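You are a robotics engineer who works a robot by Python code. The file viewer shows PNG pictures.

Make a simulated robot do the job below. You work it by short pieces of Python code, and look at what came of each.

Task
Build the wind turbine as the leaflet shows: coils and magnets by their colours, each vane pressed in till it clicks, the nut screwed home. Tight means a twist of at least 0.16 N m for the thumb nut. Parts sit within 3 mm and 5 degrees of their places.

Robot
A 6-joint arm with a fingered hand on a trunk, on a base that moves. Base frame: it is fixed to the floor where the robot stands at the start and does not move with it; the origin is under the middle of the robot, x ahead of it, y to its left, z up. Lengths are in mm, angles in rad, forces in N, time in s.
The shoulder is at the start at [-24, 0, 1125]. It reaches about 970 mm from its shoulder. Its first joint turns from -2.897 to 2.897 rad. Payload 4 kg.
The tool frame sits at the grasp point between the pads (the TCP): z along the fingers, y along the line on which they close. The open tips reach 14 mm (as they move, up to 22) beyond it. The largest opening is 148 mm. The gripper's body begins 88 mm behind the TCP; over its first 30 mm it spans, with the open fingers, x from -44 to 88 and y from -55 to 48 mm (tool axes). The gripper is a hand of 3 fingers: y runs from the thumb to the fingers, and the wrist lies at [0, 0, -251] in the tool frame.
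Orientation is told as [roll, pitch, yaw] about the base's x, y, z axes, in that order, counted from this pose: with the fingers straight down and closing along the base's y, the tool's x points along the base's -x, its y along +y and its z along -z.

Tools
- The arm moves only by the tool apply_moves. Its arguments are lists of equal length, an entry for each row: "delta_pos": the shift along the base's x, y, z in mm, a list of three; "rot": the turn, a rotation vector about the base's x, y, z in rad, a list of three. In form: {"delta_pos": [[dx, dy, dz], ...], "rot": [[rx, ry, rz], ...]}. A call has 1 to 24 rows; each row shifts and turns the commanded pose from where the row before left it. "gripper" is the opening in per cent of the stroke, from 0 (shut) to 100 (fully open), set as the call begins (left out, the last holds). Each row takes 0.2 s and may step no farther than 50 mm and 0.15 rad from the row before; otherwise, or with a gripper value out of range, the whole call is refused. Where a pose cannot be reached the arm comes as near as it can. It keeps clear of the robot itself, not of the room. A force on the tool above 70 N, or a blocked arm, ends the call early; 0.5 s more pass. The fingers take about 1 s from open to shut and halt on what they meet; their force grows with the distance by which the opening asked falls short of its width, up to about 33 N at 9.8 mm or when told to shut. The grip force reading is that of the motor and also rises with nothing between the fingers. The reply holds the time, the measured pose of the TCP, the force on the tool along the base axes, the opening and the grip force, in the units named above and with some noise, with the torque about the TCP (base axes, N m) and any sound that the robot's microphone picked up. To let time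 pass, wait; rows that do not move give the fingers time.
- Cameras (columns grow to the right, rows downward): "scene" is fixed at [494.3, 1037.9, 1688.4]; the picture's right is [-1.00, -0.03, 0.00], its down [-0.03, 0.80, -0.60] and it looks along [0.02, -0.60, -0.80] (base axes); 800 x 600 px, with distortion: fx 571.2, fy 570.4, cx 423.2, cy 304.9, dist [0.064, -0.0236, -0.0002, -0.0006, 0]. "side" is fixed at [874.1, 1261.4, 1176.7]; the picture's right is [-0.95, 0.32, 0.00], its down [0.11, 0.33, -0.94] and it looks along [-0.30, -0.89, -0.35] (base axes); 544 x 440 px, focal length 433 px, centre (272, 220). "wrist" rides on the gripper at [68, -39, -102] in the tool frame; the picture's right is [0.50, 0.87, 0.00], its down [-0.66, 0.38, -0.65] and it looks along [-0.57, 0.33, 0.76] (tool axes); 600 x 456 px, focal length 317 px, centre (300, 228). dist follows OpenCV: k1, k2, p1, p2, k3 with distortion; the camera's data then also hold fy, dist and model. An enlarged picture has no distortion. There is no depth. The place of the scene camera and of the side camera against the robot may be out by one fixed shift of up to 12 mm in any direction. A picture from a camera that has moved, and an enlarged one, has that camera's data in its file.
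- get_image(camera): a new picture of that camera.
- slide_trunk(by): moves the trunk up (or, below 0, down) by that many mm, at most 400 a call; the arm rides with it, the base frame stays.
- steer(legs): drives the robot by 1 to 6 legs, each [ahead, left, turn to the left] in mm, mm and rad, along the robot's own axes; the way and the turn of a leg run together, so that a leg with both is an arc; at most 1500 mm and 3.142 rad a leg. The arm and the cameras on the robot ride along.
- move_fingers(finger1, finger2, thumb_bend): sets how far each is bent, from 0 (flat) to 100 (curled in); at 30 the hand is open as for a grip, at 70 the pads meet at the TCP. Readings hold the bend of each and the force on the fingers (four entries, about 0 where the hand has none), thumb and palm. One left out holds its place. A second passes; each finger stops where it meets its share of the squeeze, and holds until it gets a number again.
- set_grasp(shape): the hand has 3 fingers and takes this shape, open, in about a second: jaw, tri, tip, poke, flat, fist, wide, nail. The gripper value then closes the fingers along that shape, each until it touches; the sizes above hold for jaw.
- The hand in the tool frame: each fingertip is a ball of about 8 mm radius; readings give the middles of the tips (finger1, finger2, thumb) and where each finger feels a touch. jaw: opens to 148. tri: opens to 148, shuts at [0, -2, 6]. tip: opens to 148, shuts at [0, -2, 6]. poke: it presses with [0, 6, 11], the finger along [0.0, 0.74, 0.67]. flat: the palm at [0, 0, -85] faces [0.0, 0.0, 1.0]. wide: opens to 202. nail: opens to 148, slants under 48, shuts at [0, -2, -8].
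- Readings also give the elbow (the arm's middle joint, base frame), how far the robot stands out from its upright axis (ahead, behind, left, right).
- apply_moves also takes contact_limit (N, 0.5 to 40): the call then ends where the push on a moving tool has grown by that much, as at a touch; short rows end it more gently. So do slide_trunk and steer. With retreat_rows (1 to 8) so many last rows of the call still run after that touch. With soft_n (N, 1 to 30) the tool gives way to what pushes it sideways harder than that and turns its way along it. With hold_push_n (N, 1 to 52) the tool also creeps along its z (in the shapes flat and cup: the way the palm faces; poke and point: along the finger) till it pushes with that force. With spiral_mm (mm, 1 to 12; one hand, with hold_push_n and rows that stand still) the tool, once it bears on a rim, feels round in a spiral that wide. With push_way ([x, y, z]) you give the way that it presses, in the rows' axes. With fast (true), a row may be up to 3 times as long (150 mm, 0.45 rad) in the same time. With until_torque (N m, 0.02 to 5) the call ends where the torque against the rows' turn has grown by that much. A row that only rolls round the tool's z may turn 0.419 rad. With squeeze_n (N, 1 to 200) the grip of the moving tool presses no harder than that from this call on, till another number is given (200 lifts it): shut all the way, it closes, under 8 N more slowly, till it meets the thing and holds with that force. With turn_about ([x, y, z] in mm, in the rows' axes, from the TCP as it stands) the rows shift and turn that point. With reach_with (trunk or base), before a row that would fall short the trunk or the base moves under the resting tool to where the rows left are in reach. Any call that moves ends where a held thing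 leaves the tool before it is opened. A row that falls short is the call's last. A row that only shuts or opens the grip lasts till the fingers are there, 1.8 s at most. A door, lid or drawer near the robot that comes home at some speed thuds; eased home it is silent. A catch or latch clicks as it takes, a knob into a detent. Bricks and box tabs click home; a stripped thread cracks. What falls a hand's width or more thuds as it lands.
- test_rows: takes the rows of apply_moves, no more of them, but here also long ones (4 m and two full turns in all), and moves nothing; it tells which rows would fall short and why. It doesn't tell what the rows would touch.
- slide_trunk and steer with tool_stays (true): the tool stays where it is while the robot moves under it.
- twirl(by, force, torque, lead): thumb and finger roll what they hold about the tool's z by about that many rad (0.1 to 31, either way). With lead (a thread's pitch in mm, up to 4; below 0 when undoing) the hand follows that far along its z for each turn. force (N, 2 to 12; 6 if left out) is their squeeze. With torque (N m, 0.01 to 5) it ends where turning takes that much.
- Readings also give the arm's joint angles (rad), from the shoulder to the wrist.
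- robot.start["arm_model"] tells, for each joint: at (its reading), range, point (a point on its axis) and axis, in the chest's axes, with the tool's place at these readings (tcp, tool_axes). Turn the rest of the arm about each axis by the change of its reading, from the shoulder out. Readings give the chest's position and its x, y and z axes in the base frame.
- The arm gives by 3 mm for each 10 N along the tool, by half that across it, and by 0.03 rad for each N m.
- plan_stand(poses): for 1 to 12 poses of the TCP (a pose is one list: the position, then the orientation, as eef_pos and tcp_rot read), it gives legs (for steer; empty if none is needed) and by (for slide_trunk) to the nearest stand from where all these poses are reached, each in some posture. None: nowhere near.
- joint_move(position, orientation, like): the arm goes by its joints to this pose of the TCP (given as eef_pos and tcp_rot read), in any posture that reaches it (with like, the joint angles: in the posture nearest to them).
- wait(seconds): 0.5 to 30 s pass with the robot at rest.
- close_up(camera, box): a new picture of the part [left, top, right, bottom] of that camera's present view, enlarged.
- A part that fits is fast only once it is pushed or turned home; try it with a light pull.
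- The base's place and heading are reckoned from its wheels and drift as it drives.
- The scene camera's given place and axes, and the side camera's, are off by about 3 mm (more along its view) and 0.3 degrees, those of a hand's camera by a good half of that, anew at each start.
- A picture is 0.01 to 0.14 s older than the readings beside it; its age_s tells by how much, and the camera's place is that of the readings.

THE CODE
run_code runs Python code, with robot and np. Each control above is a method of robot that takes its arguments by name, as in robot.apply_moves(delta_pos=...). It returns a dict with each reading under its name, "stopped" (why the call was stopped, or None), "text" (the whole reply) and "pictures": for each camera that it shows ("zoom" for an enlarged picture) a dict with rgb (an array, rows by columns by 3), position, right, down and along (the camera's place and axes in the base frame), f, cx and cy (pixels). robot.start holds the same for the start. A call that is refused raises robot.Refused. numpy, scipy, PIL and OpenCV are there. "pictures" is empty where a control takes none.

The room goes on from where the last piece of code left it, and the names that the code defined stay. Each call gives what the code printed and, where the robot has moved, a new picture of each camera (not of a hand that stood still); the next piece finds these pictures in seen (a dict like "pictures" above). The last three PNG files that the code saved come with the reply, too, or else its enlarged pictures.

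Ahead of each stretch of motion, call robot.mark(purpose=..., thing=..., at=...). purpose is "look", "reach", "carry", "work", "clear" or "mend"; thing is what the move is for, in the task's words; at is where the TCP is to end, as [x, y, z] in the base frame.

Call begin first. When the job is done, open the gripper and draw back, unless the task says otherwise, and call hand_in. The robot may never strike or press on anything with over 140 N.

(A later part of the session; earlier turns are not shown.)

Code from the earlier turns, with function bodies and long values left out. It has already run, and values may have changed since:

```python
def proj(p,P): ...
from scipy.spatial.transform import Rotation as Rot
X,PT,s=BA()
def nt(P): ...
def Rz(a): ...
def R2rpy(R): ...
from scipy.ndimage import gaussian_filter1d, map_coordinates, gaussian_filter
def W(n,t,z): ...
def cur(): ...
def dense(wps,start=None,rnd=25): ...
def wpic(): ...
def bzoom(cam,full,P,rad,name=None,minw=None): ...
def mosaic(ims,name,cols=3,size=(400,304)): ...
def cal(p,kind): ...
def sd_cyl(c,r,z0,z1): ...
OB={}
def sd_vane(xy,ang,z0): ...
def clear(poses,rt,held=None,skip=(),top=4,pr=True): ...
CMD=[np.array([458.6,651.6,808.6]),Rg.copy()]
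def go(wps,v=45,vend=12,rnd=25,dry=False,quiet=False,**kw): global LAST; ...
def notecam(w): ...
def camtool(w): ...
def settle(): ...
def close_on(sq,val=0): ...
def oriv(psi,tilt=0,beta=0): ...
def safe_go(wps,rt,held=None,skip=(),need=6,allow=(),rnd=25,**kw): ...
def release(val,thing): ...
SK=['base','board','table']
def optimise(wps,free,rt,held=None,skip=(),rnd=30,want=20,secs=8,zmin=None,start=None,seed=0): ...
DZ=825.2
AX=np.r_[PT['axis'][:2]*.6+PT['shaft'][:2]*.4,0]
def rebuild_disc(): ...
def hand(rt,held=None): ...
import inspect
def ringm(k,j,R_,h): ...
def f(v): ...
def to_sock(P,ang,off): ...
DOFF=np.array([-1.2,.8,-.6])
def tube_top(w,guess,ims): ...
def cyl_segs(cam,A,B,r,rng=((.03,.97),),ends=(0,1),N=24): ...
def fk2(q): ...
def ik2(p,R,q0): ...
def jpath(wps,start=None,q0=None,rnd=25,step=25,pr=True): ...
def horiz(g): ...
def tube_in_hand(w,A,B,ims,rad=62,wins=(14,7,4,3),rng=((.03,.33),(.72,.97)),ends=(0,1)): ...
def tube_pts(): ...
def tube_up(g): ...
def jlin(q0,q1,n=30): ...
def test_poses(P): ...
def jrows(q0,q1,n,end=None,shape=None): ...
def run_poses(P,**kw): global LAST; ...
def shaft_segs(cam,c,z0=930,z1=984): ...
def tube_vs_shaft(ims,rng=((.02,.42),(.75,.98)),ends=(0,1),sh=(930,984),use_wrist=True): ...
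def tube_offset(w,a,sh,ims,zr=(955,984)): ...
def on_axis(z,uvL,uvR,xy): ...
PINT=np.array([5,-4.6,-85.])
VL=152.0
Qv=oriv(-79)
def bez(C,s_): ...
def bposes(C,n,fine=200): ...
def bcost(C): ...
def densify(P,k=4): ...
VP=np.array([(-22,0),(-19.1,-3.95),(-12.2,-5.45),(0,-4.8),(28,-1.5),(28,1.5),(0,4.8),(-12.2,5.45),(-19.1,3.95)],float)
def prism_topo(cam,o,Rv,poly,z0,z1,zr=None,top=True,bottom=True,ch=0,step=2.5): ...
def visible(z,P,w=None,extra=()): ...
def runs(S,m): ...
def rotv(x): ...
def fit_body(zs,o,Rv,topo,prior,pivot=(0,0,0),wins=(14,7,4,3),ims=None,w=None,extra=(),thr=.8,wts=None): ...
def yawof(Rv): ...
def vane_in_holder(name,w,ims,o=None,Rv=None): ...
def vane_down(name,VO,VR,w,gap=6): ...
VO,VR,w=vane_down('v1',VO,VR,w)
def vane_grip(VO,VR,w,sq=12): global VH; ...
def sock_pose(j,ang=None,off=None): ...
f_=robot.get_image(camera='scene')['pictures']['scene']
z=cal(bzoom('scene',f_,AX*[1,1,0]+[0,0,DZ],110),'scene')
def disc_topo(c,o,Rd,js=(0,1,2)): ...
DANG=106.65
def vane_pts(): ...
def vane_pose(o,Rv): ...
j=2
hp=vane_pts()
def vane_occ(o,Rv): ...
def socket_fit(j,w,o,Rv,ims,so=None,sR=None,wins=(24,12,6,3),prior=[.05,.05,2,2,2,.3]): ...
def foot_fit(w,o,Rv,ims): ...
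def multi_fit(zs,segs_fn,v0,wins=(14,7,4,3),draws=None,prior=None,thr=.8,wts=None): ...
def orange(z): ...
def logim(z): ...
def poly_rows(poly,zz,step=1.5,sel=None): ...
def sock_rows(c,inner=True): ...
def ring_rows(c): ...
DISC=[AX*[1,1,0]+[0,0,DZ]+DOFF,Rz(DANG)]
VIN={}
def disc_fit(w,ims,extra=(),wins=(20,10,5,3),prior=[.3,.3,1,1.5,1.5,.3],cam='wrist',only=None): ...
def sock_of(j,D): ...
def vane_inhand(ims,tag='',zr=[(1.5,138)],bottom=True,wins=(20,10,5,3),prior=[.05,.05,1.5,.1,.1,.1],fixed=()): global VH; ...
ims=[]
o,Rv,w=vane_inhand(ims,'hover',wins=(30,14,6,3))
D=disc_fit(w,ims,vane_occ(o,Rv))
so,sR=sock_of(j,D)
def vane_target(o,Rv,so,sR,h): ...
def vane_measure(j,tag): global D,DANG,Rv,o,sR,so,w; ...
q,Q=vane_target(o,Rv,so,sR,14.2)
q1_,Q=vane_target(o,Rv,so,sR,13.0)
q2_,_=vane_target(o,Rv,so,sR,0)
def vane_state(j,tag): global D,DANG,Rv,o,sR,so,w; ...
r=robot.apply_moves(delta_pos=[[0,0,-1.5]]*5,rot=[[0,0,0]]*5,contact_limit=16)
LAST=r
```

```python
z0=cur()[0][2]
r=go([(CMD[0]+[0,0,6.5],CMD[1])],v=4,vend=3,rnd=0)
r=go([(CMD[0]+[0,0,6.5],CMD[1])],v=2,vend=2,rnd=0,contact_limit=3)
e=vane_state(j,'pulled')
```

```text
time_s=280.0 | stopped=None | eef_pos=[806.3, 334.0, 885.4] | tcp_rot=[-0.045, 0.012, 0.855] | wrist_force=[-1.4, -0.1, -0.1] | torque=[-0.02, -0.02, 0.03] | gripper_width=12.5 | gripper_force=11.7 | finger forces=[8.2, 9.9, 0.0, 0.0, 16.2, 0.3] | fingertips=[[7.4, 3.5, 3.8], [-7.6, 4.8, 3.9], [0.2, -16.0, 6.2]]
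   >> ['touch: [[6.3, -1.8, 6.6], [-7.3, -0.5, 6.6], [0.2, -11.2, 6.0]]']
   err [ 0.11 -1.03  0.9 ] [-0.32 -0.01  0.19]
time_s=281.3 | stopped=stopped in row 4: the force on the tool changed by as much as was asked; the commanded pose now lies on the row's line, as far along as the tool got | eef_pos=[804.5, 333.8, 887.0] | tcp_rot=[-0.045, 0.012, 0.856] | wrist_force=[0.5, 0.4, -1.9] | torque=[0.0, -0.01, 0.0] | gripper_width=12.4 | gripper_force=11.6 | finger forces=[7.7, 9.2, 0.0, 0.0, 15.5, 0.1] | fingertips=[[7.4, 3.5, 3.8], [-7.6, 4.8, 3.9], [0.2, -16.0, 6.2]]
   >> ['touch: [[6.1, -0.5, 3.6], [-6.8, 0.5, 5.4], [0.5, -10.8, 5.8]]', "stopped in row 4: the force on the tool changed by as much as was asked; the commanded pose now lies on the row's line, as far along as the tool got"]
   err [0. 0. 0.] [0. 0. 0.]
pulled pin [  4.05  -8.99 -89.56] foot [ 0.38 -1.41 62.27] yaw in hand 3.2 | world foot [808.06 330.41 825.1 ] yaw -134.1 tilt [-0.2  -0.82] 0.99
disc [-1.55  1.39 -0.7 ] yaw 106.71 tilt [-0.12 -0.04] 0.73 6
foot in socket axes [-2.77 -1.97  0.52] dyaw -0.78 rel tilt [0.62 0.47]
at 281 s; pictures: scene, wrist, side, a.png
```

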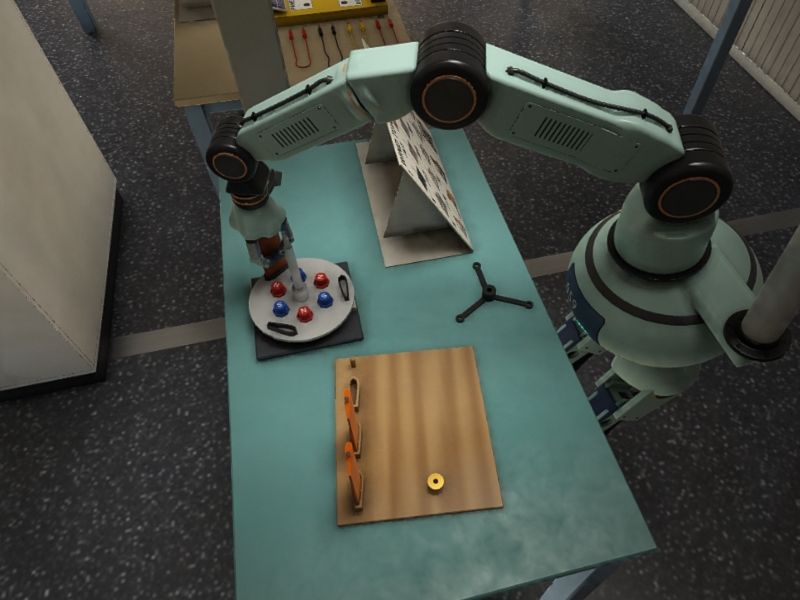

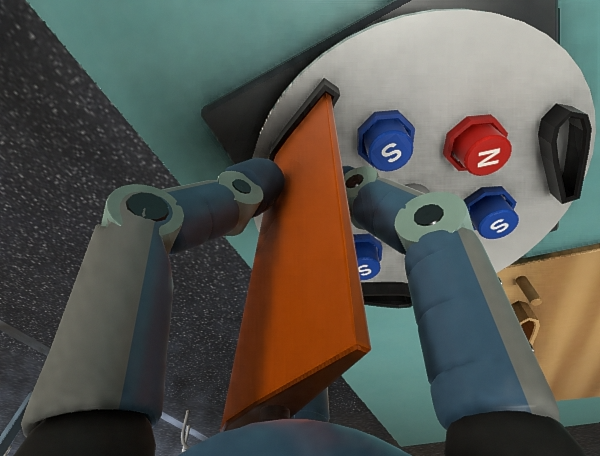

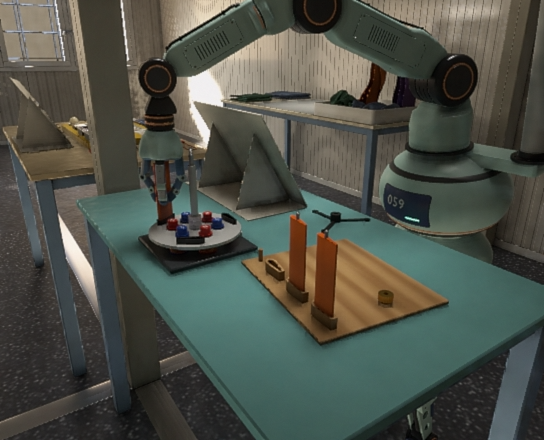

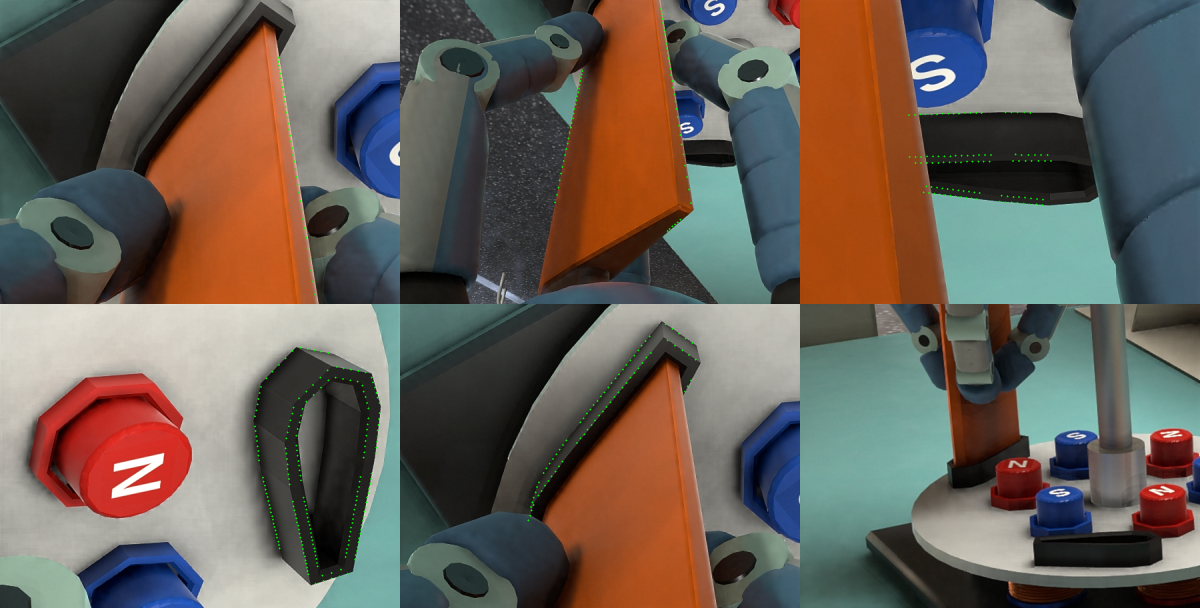

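```python
def update_ob():
    global DOFF
    DOFF=np.array([-1.3,1.0,-.6]); rebuild_disc(); OB['tube']=sd_cyl(AX,8,855,965)
    for j_ in VIN: OB['vs%d'%j_]=sd_vane(AX+Rz(DANG-30+120*j_)@[82.2,0,0],DANG-120+120*j_,DZ)
OB.pop('v1'); update_ob()
release(34,'vane')
p,R=camtool(wpic()); name='v2'; hv=PT[name]+DOFF-Qv@PINT+[0,0,85+26]
wps=[(p+[0,0,100],R),(W(850,150,1040),oriv(20)),(W(790,380,1000),oriv(-60)),(hv+[0,0,8],Qv),(hv,Qv)]
wps=optimise(wps,[1,2],33,skip=SK,secs=10,zmin=960,want=22)
robot.mark(purpose='reach',thing='vane',at=(hv-[0,0,115]).tolist())
r=safe_go(wps,33,skip=SK,need=4,v=42,vend=5,rnd=25); assert not r['stopped']
w=settle(); notecam(w); ims=[]; VO,VR=vane_in_holder(name,w,ims); p,R=camtool(w); print((VO+VR@[0,0,VL]-p)@R)
f_=robot.get_image(camera='side')['pictures']['side']; z=orange(cal(bzoom('side',f_,sock_pose(2)[0]+[0,0,85],100),'side')); ims.append(np.clip(z['rgb']*1.4,0,255)); mosaic(ims,'a.png',2,size=(600,456))
```

```text
time_s=282.5 | stopped=None | wrist_force=[0.8, -0.5, -1.0] | gripper_width=51.5 | finger forces=[0.0, 0.1, 0.0, 0.1, 0.0, 0.0]
   >> ['mean force: [-0.22, 0.26, -0.7]']
opt 193 5300 -> 3152 [[865, 107, 988, 49], [858, 111, 1084, 33], [786, 435, 974, -31], [773, 464, 973, -79], [773, 464, 965, -79]]
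clear [('vs2', (-5.3, 'palm', [865, 107, 888])), ('shaft', (16.4, 'palm', [865, 107, 888])), ('tube', (16.7, 'palm', [865, 107, 888])), ('v2', (19.2, 'f1', [785, 437, 974])), ('mN2', (27.4, 'f2', [865, 107, 888])), ('mS2', (28.2, 'f1', [865, 107, 888]))] reach 581 696
NOT MOVED [('vs2', (-5.3, 'palm', [865, 107, 888]))]
Traceback (most recent call last):
  File "code179", line 11, in <module>
    r=safe_go(wps,33,skip=SK,need=4,v=42,vend=5,rnd=25); assert not r['stopped']
  File "code48", line 6, in safe_go
    if bad: print('NOT MOVED',bad); raise RuntimeError('too near')
                                    ^^^^^^^^^^^^^^^^^^^^^^^^^^^^^^
RuntimeError: too near
at 283 s; pictures: scene, wrist, side
```

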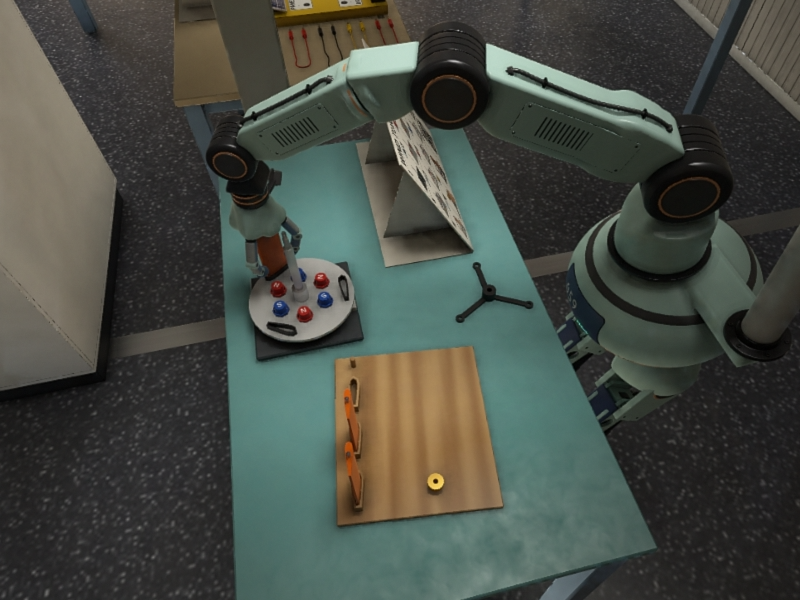

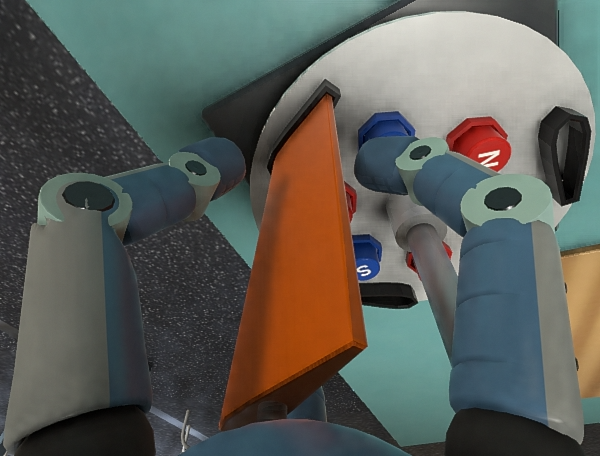

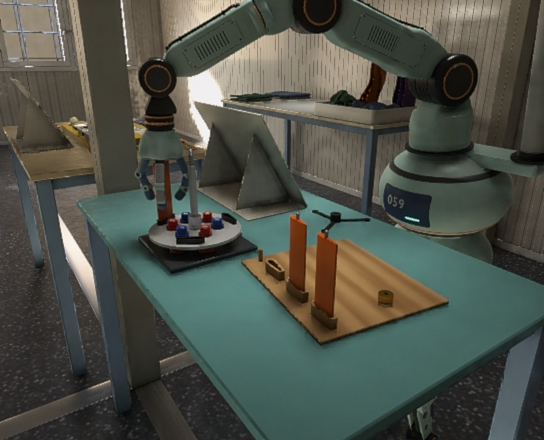

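```python
def leave_vane(j,end_wps,mids,thing,at,rt=33,secs=8,v=42,**kw):
    p,R=camtool(wpic()); up=(p+[0,0,104],R)
    rest=optimise(mids+end_wps,list(range(len(mids))),rt,skip=SK,secs=secs,zmin=960,want=18,start=(p+[0,0,112],R))
    wps=[up]+rest; Ps,Qs=dense(wps,(p,R),22); P_=[(Ps[i],Rot.from_quat(Qs[i]).as_matrix()) for i in range(14,len(Ps),5)]
    b=clear(P_,rt,skip=SK,top=6); assert b[0][1][0]>4
    robot.mark(purpose='reach',thing=thing,at=list(map(float,at)))
    r=safe_go(wps,rt,skip=SK,need=4,allow=('vs%d'%j,),v=v,vend=5,rnd=22,**kw); assert not r['stopped']; return r
r=leave_vane(2,[(hv+[0,0,8],Qv),(hv,Qv)],[(W(855,125,1035),oriv(35)),(W(810,260,1025),oriv(-20))],'vane',hv-[0,0,115])
w=settle(); notecam(w); ims=[]; VO,VR=vane_in_holder(name,w,ims); p,R=camtool(w); print((VO+VR@[0,0,VL]-p)@R)
f_=robot.get_image(camera='side')['pictures']['side']; z=orange(cal(bzoom('side',f_,sock_pose(2)[0]+[0,0,85],100),'side')); ims.append(np.clip(z['rgb']*1.4,0,255)); mosaic(ims,'a.png',2,size=(600,456))
```

```text
opt 156 1013 -> 640 [[845, 153, 1036, 34], [829, 234, 1036, -19], [773, 464, 973, -79], [773, 464, 965, -79]]
clear [('vs2', (8.0, 'f1', [865, 107, 902])), ('shaft', (16.9, 'palm', [865, 107, 902])), ('v2', (23.7, 'th', [773, 464, 965])), ('tube', (25.8, 'palm', [865, 107, 902])), ('v3', (40.8, 'f1', [773, 464, 965])), ('mN2', (41.2, 'f2', [865, 107, 902]))] reach 581 677
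clear [('vs2', (-5.3, 'palm', [865, 107, 888])), ('shaft', (16.4, 'palm', [865, 107, 888])), ('tube', (16.7, 'palm', [865, 107, 888])), ('v2', (23.7, 'th', [773, 464, 965])), ('mN2', (27.4, 'f2', [865, 107, 888])), ('mS2', (28.2, 'f1', [865, 107, 888]))] reach 581 677
time_s=287.8 | stopped=None | eef_pos=[623.1, 654.1, 965.4] | tcp_rot=[0.002, -0.005, -1.382] | wrist_force=[-0.1, -0.4, -0.5] | torque=[0.01, 0.0, -0.01] | gripper_width=51.6 | gripper_force=0.1 | finger forces=[0.1, 0.1, 0.0, 0.0, 0.0, 0.1] | fingertips=[[29.5, 15.4, 6.5], [-29.4, 15.9, 5.9], [0.6, -32.2, 5.6]]
   err [1.81 0.41 0.47] [-0.26 -0.17 -0.18]
v2 pin [-1.31 -0.58  0.04] yaw 98.35 tilt [ 0.03 -0.16] 0.96
[ 2.29 -5.36 25.5 ]
at 288 s; pictures: scene, wrist, side, a.png
```

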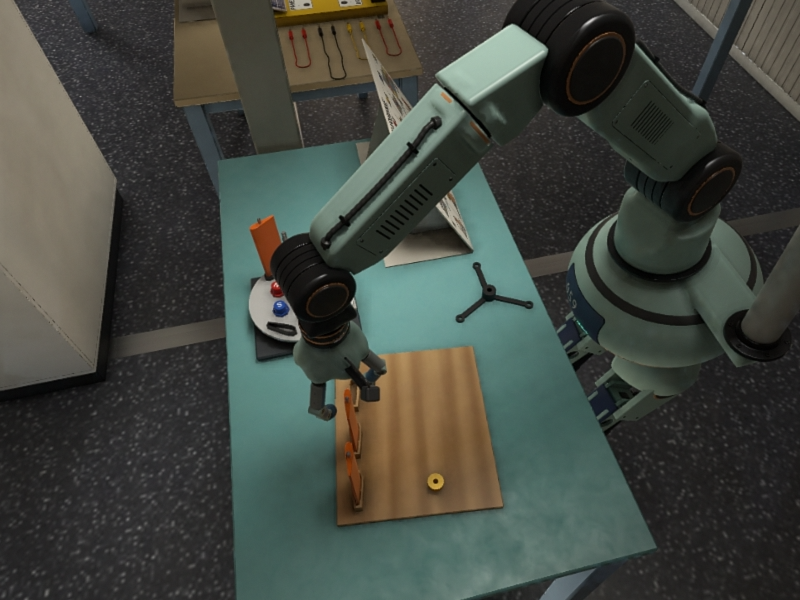

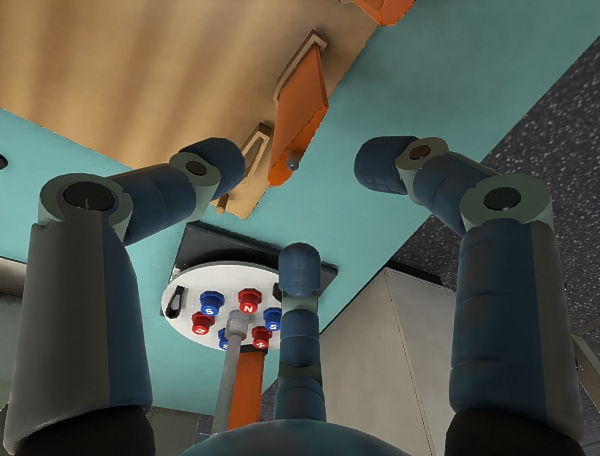

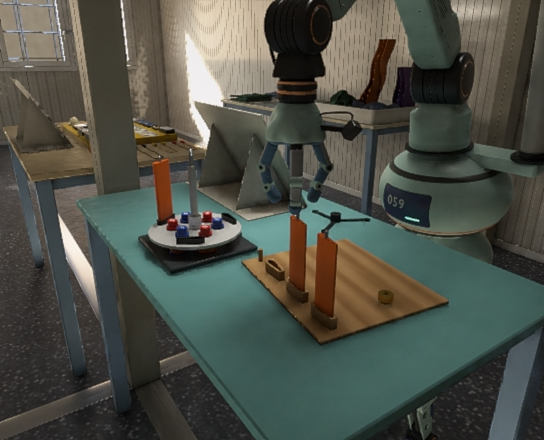

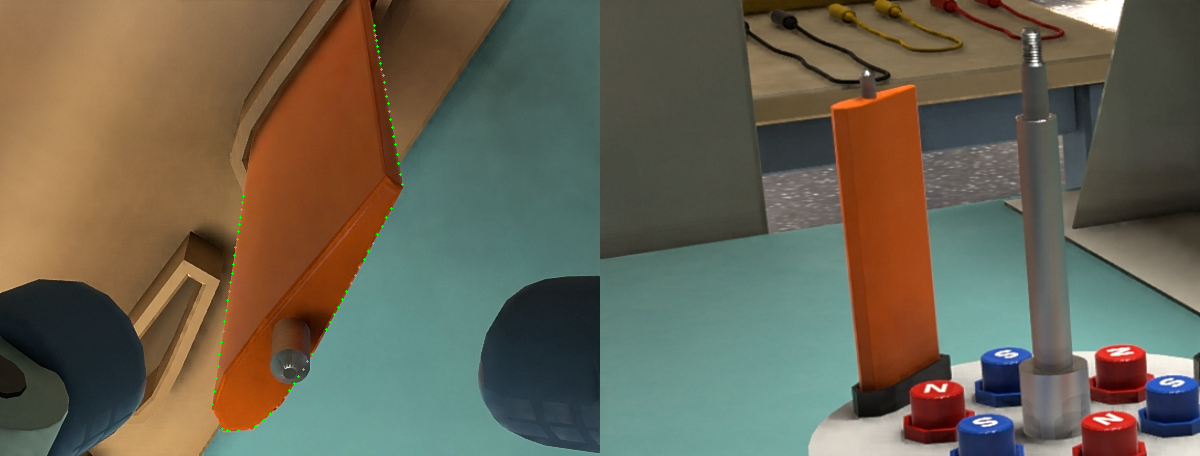

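```python
VO,VR,w=vane_down(name,VO,VR,w,gap=1)
def vane_grip(VO,VR,w,sq=12):
    global VH
    p,R=camtool(w); e=(VO+VR@[0,0,66]-p)@R-[5,-4.6,0]; dz=((VO+VR@[0,0,VL]-p)@R)[2]+90.6; q=CMD[0]+R@(e*[0,1,0]); Q=CMD[1]
    r=go([(q-[0,0,2],Q),(q-[0,0,dz],Q)],v=3,vend=2.5,rnd=0,contact_limit=3)
    r=close_on(sq); p,R=camtool(wpic()); VH=((VO-p)@R,R.T@VR); ims=[]
    vane_inhand(ims,'gripped',zr=[(28,138)],bottom=False,prior=[.05,.05,3,.1,.1,1.5]); mosaic(ims,'a.png',2)
vane_grip(VO,VR,w)
```

```text
time_s=289.4 | stopped=None | eef_pos=[621.3, 650.1, 854.8] | tcp_rot=[0.002, -0.004, -1.372] | wrist_force=[0.4, 0.2, 0.5] | torque=[0.02, 0.01, -0.02] | gripper_width=51.6 | gripper_force=0.1 | finger forces=[0.1, 0.0, 0.1, 0.0, 0.0, 0.0] | fingertips=[[29.5, 15.4, 6.5], [-29.4, 15.9, 5.9], [0.6, -32.2, 5.6]]
   err [ 0.13 -0.26 -0.65] [-0.2  -0.16  0.04]
pin in tool [  5.74  -4.47 -86.38] at tips [ 6.23 -4.32  5.62] yaw 98.32169390877586 [-0.16 -0.06] 0.96
time_s=290.2 | stopped=None | eef_pos=[622.9, 650.7, 852.5] | tcp_rot=[0.004, -0.002, -1.372] | wrist_force=[-0.6, 0.8, 0.3] | torque=[-0.01, 0.01, -0.01] | gripper_width=51.6 | gripper_force=0.0 | finger forces=[0.1, 0.0, 0.0, 0.0, 0.1, 0.6] | fingertips=[[29.5, 15.4, 6.5], [-29.4, 15.9, 5.9], [0.6, -32.2, 5.6]]
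   err [1.46 0.29 1.27] [-0.07 -0.25  0.04]
time_s=292.9 | stopped=None | eef_pos=[623.0, 650.6, 852.3] | tcp_rot=[0.004, -0.004, -1.372] | wrist_force=[-0.8, 0.5, 0.2] | torque=[-0.04, -0.02, 0.0] | gripper_width=12.5 | gripper_force=12.2 | finger forces=[6.9, 7.9, 0.1, 0.0, 10.8, 1.7] | fingertips=[[5.7, 5.4, 3.8], [-7.8, 6.0, 5.0], [-0.5, -14.8, 5.4]]
   >> ['mean force: [0.03, -0.09, 0.45]', 'touch: [[5.3, 0.8, 3.7], [-5.8, 1.1, 5.6], [0.1, -11.1, 5.8]]']
gripped pin [  3.3   -1.24 -89.05] foot [ 5.13 -3.21 62.93] yaw in hand 3.0 | world foot [618.54 653.91 788.09] yaw 98.3 tilt [ 0.71 -0.29] 0.89
at 293 s; pictures: scene, wrist, side, a.png
```

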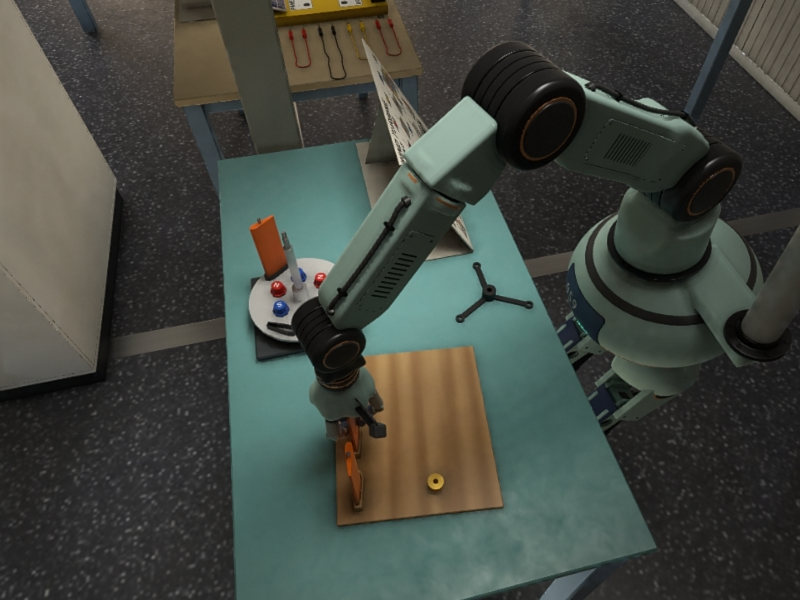

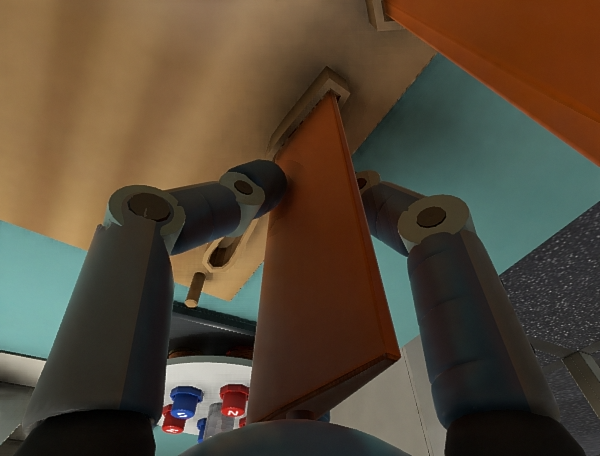

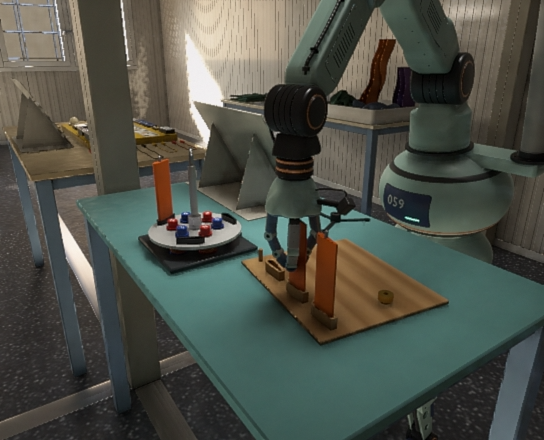

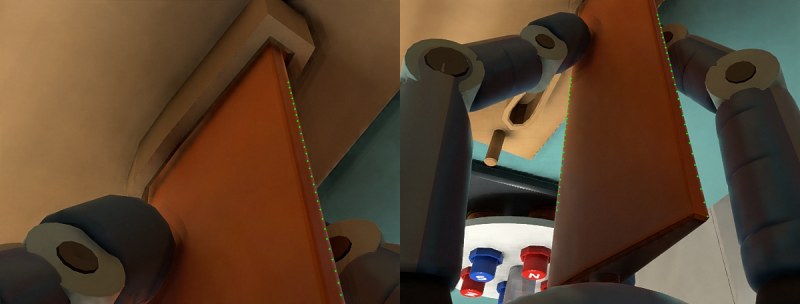

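```python
def vane_carry(name,j,mids,secs=10):
    global hp
    OB.pop(name,None); so,sR=sock_of(j,DISC); hov,Q=vane_pose(so+[0,0,23],Rz(yawof(sR))); p,R=camtool(wpic()); print(nt(hov),np.degrees(R2rpy(Q)))
    wps=[(p+[0,0,56],R)]+mids+[(hov+[0,0,10],Q),(hov,Q)]; hp=vane_pts()
    wps=optimise(wps,list(range(1,1+len(mids))),[8,8,15],held=hp,skip=SK+[name+'h','sock%d'%j],secs=secs,zmin=905,want=20,rnd=22)
    robot.mark(purpose='carry',thing='vane',at=(hov-[0,0,23]).tolist())
    r=safe_go(wps,[8,8,15],held=hp,skip=SK+[name+'h'],need=6,v=36,vend=4,rnd=22); assert not r['stopped']
    return vane_measure(j,'hover')
j=0
e=vane_carry('v2',0,[(W(800,380,920),oriv(-115)),(W(850,280,925),oriv(-175))])
```

```text
[857.02 243.66 910.63] [  0.74  -0.69 169.69]
opt 208 577 -> 575 [[772, 462, 907, -79], [815, 357, 905, -119], [850, 271, 906, 176], [857, 244, 921, 170], [857, 244, 911, 170]]
clear [('sock0', (9.4, 'held', [857, 244, 911])), ('disc', (20.0, 'held', [849, 272, 907])), ('v3', (21.0, 'palm', [772, 462, 851])), ('mN3', (26.5, 'held', [857, 244, 911])), ('shaft', (27.9, 'palm', [857, 244, 911])), ('mS1', (28.1, 'held', [857, 244, 911]))] reach 572 644
time_s=297.8 | stopped=None | eef_pos=[763.8, 460.9, 911.3] | tcp_rot=[0.014, -0.013, 2.96] | wrist_force=[-0.2, 0.2, -1.3] | torque=[0.0, -0.01, 0.0] | gripper_width=13.0 | gripper_force=11.5 | finger forces=[7.1, 10.4, 0.1, 0.0, 14.6, 0.4] | fingertips=[[7.0, 5.4, 3.7], [-5.8, 4.7, 4.4], [-0.1, -16.9, 6.0]]
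   >> ['touch: [[5.1, -0.5, 4.1], [-5.2, 0.0, 4.8], [0.7, -10.8, 6.5]]']
   err [ 2.94 -1.56  0.5 ] [-0.05  0.06 -0.1 ]
hover pin [  9.22  -8.26 -88.99] foot [ 6.09 -4.   62.94] yaw in hand -2.0 | world foot [769.07 463.42 848.61] yaw -8.4 tilt [2.31 1.99] 0.73
disc [-1.41  0.02 -0.16] yaw 106.57 tilt [0.08 0.07] 0.73 6
foot in socket axes [ 1.65  1.83 23.7 ] dyaw 5.04 rel tilt [1.72 2.39]
at 298 s; pictures: scene, wrist, side, a.png
```

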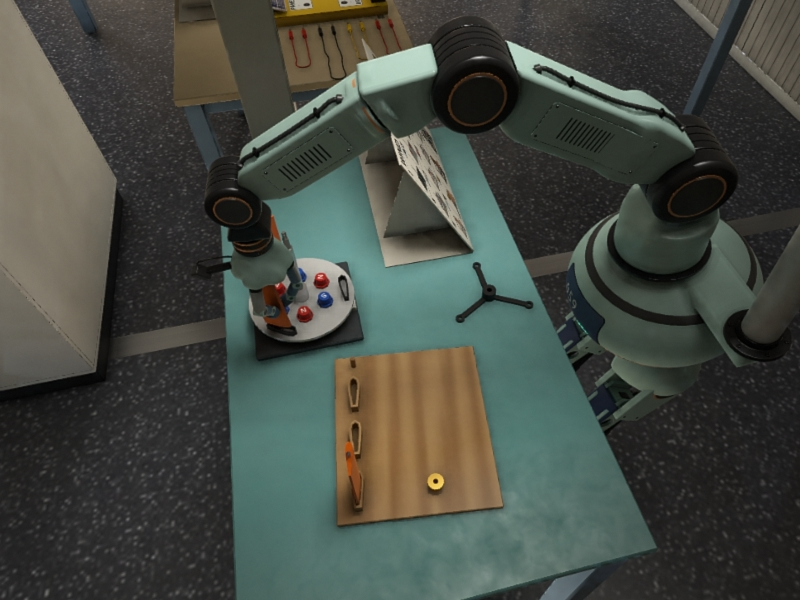

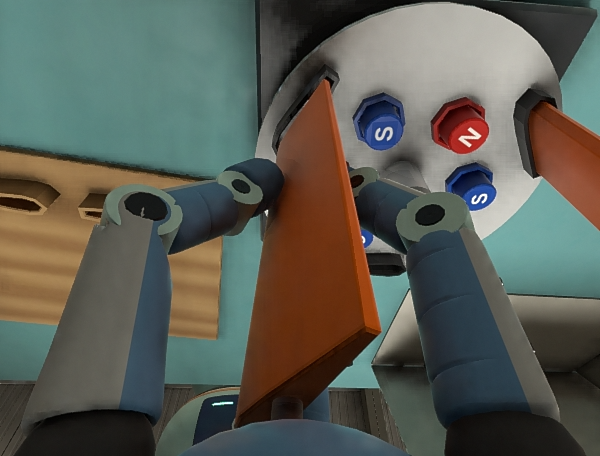

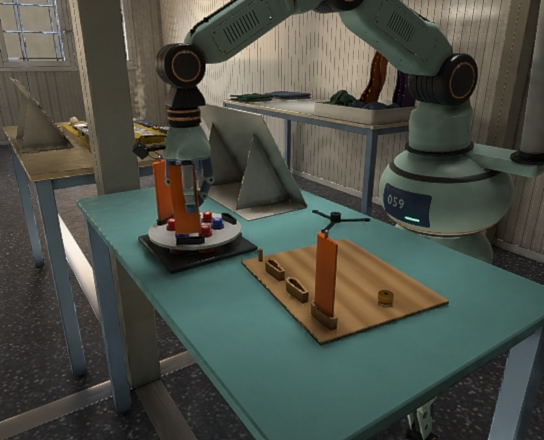

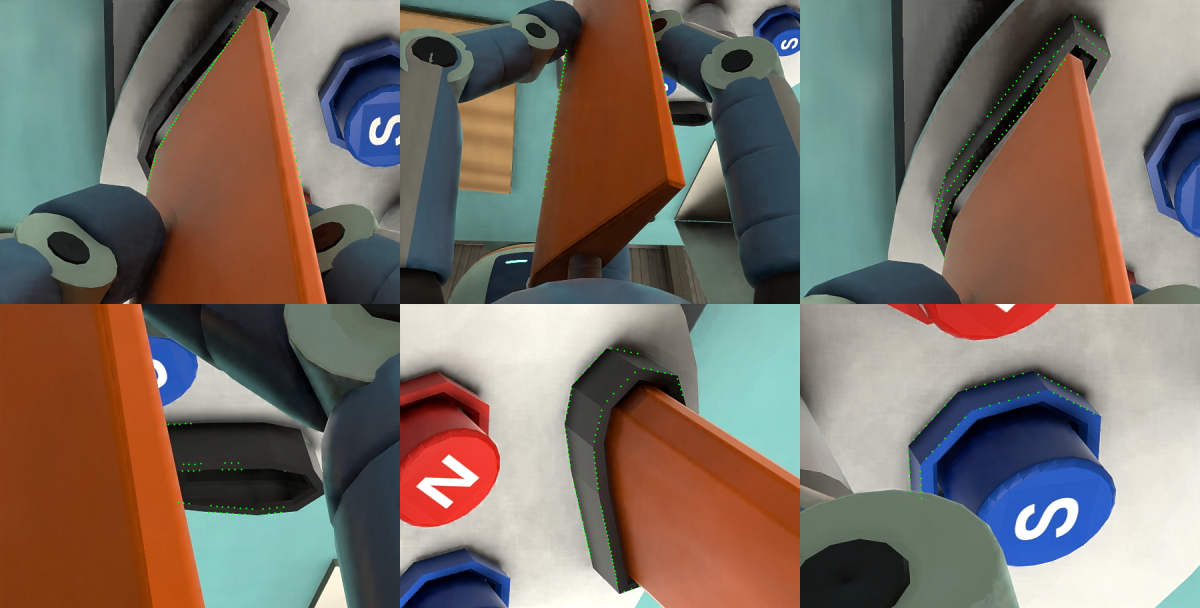

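```python
def visible(z,P,w=None,extra=()):
    w=w or wpic(); p,R=camtool(w); rt=[np.hypot(*t[:2]) for t in LAST['fingertips']]; S,nm=hand(np.array(rt)); isw=np.linalg.norm(z['position']-w['position'])<10
    m=np.isin(nm,['f1','f2','th']) if isw else np.ones(len(nm),bool)
    Cn=S[m,:3]@R.T+p; rr=S[m,3]+(0 if isw else .8)
    if len(extra): Cn=np.vstack([Cn,np.array(extra)[:,:3]]); rr=np.r_[rr,np.array(extra)[:,3]]
    o=z['position']; d=P-o; L=np.linalg.norm(d,axis=1); d=d/L[:,None]; s_=d@(Cn-o).T; dist=np.sqrt(np.maximum(((Cn-o)**2).sum(1)[None]-s_**2,0))
    uv=proj(z,P); H_,W_=z['rgb'].shape[:2]; ok=~((dist<rr)&(s_<L[:,None]+2)&(s_>0)).any(1)&(uv[:,0]>6)&(uv[:,0]<W_-6)&(uv[:,1]>6)&(uv[:,1]<H_-6)
    return ok&(proj(w,P)[:,1]<414) if isw else ok
def vane_inhand(ims,tag='',zr=[(1.5,138)],bottom=True,wins=(20,10,5,3),prior=[.05,.05,1.5,.1,.1,.1]):
    global VH
    w=settle(); p,R=camtool(w); o=p+R@VH[0]; Rv=R@VH[1]
    zs=[orange(cal(bzoom('wrist',w,o+Rv@[0,0,h_],rad),'wrist')) for h_,rad in ((12,38),(120,32))]
    o,Rv,inl=fit_body(zs,o,Rv,lambda c,o,Rv:prism_topo(c,o,Rv,VP,0,140,zr=zr,bottom=bottom,ch=.8,step=1.5),prior,pivot=(0,0,100),ims=ims,w=w,wins=wins,thr=3)
    VH=((o-p)@R,R.T@Rv); print(tag,'pin',VH[0]+VH[1]@[0,0,VL],'foot',VH[0],'yaw in hand',np.degrees(np.arctan2(VH[1][1,0],VH[1][0,0])).round(1),'| world foot',o,'yaw',yawof(Rv).round(1),'tilt',Rv[:2,2]*57.3,inl); return o,Rv,w
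ims=[]; o,Rv,w=vane_inhand(ims,'hover',wins=(30,14,6,3))
def vane_fixed(o,Rv,w,ims,zr=[(1.5,138)],bottom=True,off=None,extra=()):
    off=(DISC[0]-AX*[1,1,0]-[0,0,DZ]-[-.3,1.2,0]) if off is None else off; zs=[]
    for cam in ('scene','side'):
        f_=robot.get_image(camera=cam)['pictures'][cam]; zs.append(orange(cal(bzoom(cam,f_,o+Rv@[0,0,70],85),cam)))
    o2,R2,inl=fit_body(zs,o-off,Rv,lambda c,o,Rv:prism_topo(c,o,Rv,VP,0,140,zr=zr,bottom=bottom,ch=.8,step=2),[.05]*6,pivot=(0,0,70),ims=ims,w=w,wins=(12,6,3),thr=3,extra=extra)
    print('fixed cams: foot',o2+off,'yaw',yawof(R2).round(1),'tilt',R2[:2,2]*57.3,inl); return o2,R2
vane_fixed(o,Rv,w,ims); so,sR=sock_of(j,DISC); print((o-so)@sR,yawof(Rv)-yawof(sR)); mosaic(ims,'a.png',2,size=(600,456))
```

```text
hover pin [  9.08  -8.2  -89.46] foot [ 6.12 -4.09 62.49] yaw in hand -1.8 | world foot [769.12 463.51 849.06] yaw -8.5 tilt [2.23 1.94] 0.78
fixed cams: foot [769.57 463.14 848.28] yaw -8.5 tilt [2.21 1.04] 0.75
[ 1.68  1.93 24.14] 4.885223802169442
at 298 s; pictures: a.png
```

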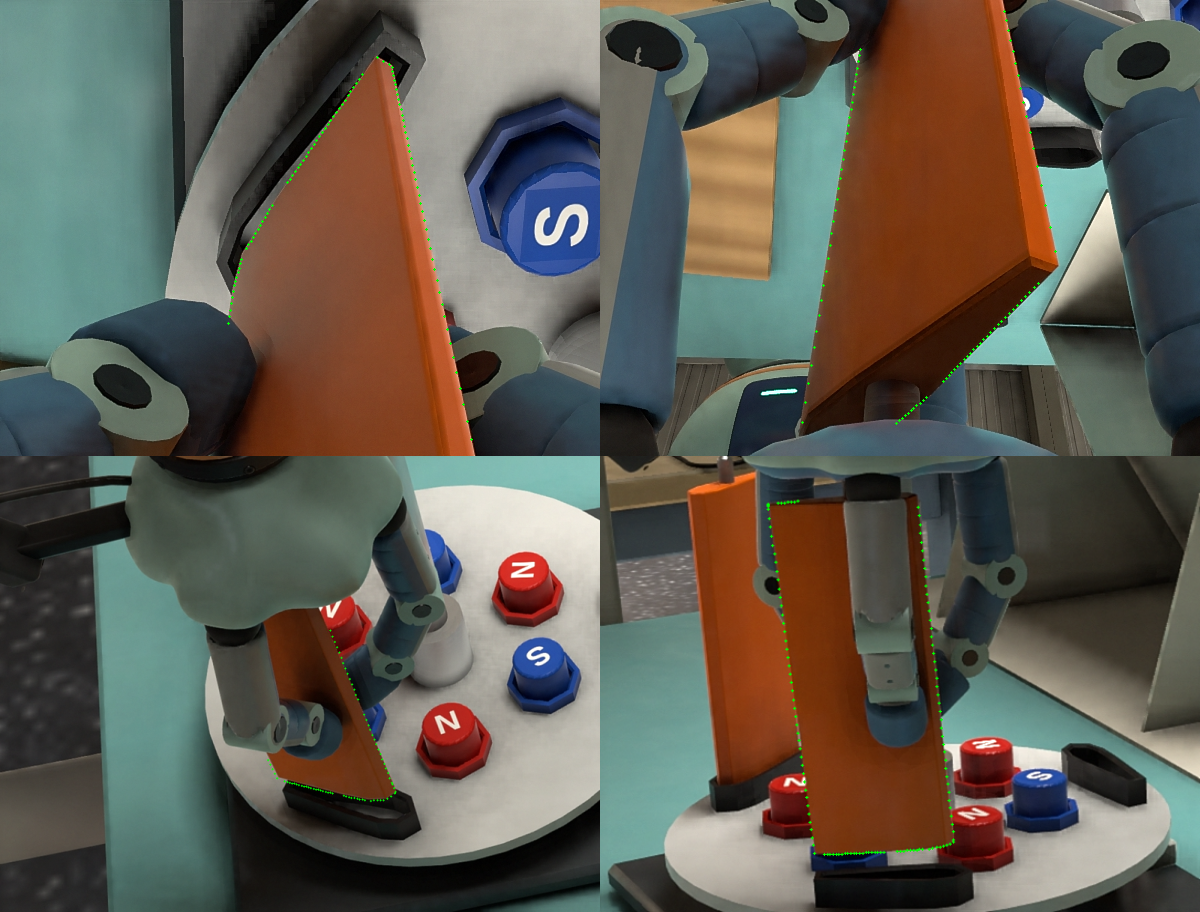

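```python
q,Q=vane_target(o,Rv,so,sR,14.2)
r=go([(q,Q)],v=8,vend=3,rnd=0)
e=vane_measure(j,'near')
```

```text
time_s=299.3 | stopped=None | eef_pos=[758.0, 459.8, 901.1] | tcp_rot=[-0.023, 0.019, 2.876] | wrist_force=[0.6, -0.6, -0.1] | torque=[-0.01, 0.02, 0.01] | gripper_width=13.0 | gripper_force=11.9 | finger forces=[6.9, 10.4, 0.0, 0.1, 14.6, 0.4] | fingertips=[[7.0, 5.4, 3.7], [-5.8, 4.7, 4.4], [-0.1, -16.9, 6.0]]
   >> ['touch: [[5.6, 0.5, 3.3], [-5.7, 0.0, 4.0], [-0.9, -11.6, 6.2]]']
   err [1.93 0.16 0.6 ] [-0.16  0.05  0.01]
near pin [  9.07  -8.15 -89.34] foot [ 6.52 -4.52 62.62] yaw in hand -1.8 | world foot [768.85 462.24 838.75] yaw -13.5 tilt [-0.13  0.04] 0.69
disc [-1.71 -0.95 -0.91] yaw 106.83 tilt [-1.06 -0.02] 0.54 6
foot in socket axes [ 2.45  1.73 14.04] dyaw -0.29 rel tilt [0.89 0.27]
at 299 s; pictures: scene, wrist, side, a.png
```

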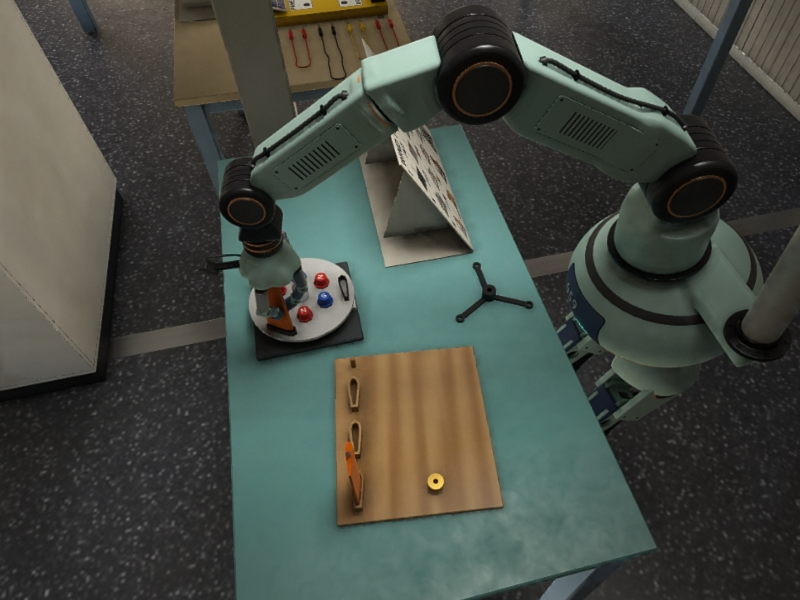

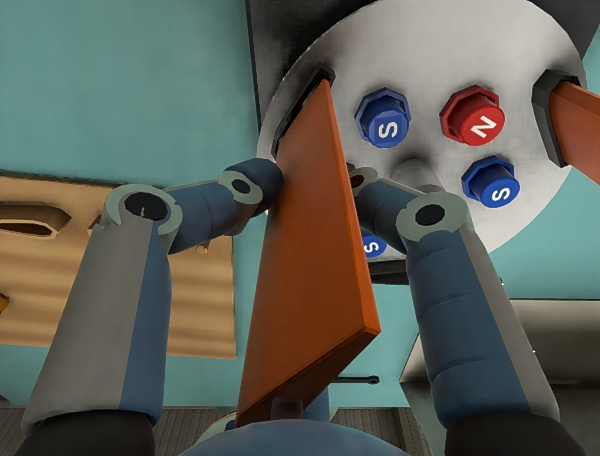

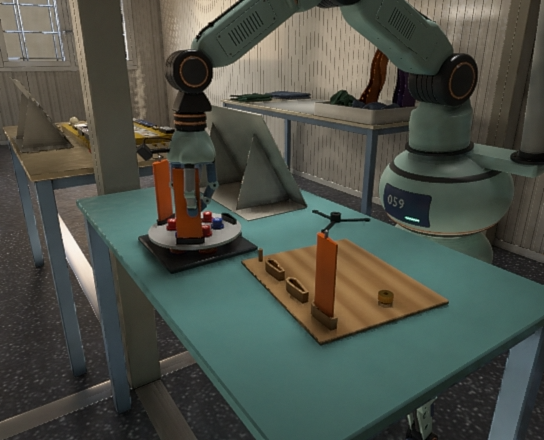

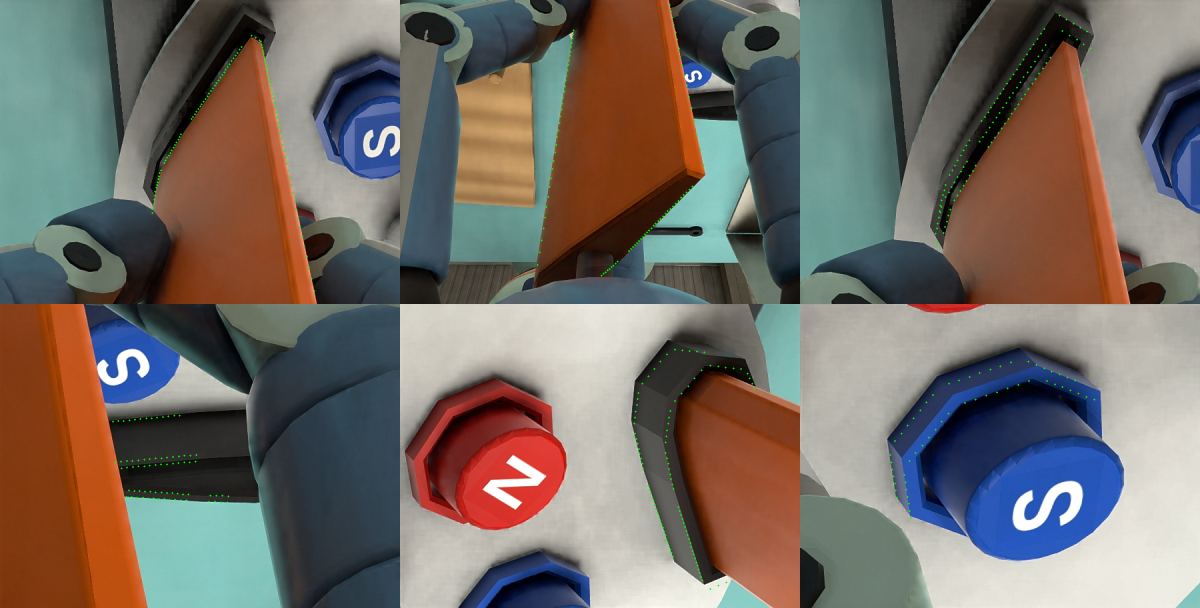

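```python
def coarse_shift(zs,segs_w,span=(3,3,2),step=.4):
    G=[]
    for z,sg in zip(zs,segs_w):
        img=gaussian_filter(z.get('feat',z['rgb']).astype(float),(1.6,1.6,0)); gy,gx=np.gradient(img,axis=(0,1)); P=np.vstack(sg); N=[]
        for S in sg: T=np.gradient(proj(z,S),axis=0); n_=np.stack([T[:,1],-T[:,0]],1); N.append(n_/(np.linalg.norm(n_,axis=1,keepdims=True)+1e-9))
        uv=proj(z,P); J=np.stack([proj(z,P+e_)-uv for e_ in np.eye(3)],-1); G.append((gx,gy,uv,J,np.vstack(N)))
    g=np.stack(np.meshgrid(*[np.arange(-s_,s_+.01,step*(1.6 if i==2 else 1)) for i,s_ in enumerate(span)]),-1).reshape(-1,3); sc=np.zeros(len(g))
    for gx,gy,uv,J,N in G:
        U=uv[None]+np.einsum('pij,gj->gpi',J,g); i=np.clip(U[...,1].astype(int),0,gx.shape[0]-1); k_=np.clip(U[...,0].astype(int),0,gx.shape[1]-1)
        sc+=np.minimum(np.linalg.norm(gx[i,k_]*N[None,:,:1]+gy[i,k_]*N[None,:,1:],axis=-1),3).sum(1)
    return g[sc.argmax()]
src=inspect.getsource(disc_fit).replace("    def pose(x): return od+x[:3],rotv(x[3:])@Rd","    od=od+coarse_shift(zs,[[S@Rd.T+od for S in sg] for sg in segs])\n    def pose(x): return od+x[:3],rotv(x[3:])@Rd").replace("wins=(20,10,5,3)","wins=(7,5,3)")
exec(src)
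DISC[:]=[AX*[1,1,0]+[-1.4,0,DZ-.2],Rz(106.6)]
e=vane_measure(j,'near')
```

```text
near pin [  9.23  -8.25 -89.43] foot [ 6.34 -4.33 62.52] yaw in hand -1.8 | world foot [768.62 462.1  838.84] yaw -13.4 tilt [0.02 0.12] 0.72
disc [-0.17  0.25 -1.2 ] yaw 106.48 tilt [0.23 0.29] 0.75 6
foot in socket axes [ 0.24 -0.12 15.32] dyaw 0.11 rel tilt [-0.16 -0.22]
at 299 s; pictures: a.png
```

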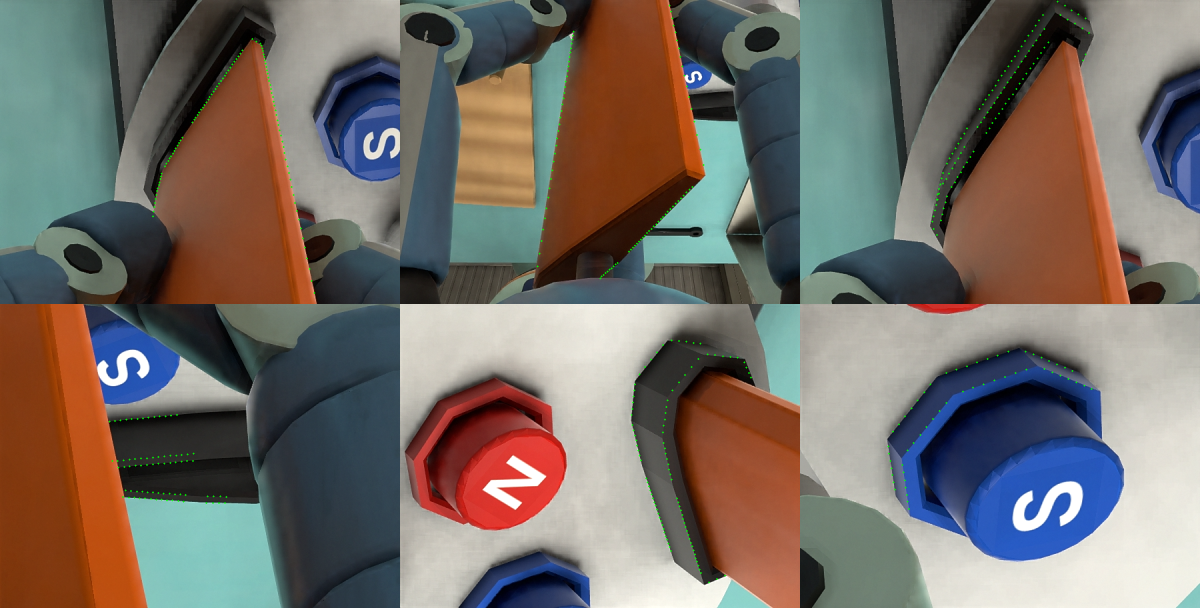

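```python
q1_,Q=vane_target(o,Rv,so,sR,13.0); q2_,_=vane_target(o,Rv,so,sR,0)
r=go([(q1_,Q),(q2_,Q)],v=3,vend=3,rnd=0,contact_limit=4)
e=vane_state(j,'in')
```

```text
time_s=300.8 | stopped=None | eef_pos=[757.8, 458.5, 885.5] | tcp_rot=[-0.023, 0.019, 2.876] | wrist_force=[-1.0, 1.4, 1.7] | torque=[-0.02, 0.04, 0.0] | gripper_width=13.1 | gripper_force=12.0 | finger forces=[7.3, 10.7, 0.1, 0.1, 14.8, 0.6] | fingertips=[[7.7, 4.2, 4.5], [-5.8, 4.7, 4.4], [-0.1, -16.9, 6.0]]
   >> ['touch: [[5.9, -0.6, 3.1], [-5.7, 0.1, 4.7], [-0.5, -10.6, 5.6]]']
   err [ 1.78 -1.42  0.27] [ 0.   -0.16  0.12]
in pin [  9.27  -8.8  -89.43] foot [ 4.9  -2.96 62.42] yaw in hand -1.3 | world foot [766.66 462.78 824.2 ] yaw -14.0 tilt [0.75 0.7 ] 0.78
disc [-0.83  1.15 -0.64] yaw 106.34 tilt [0.68 1.43] 0.75 6
foot in socket axes [-1.16 -0.58  1.83] dyaw -0.3 rel tilt [ 0.24 -0.69]
at 301 s; pictures: scene, wrist, side, a.png
```

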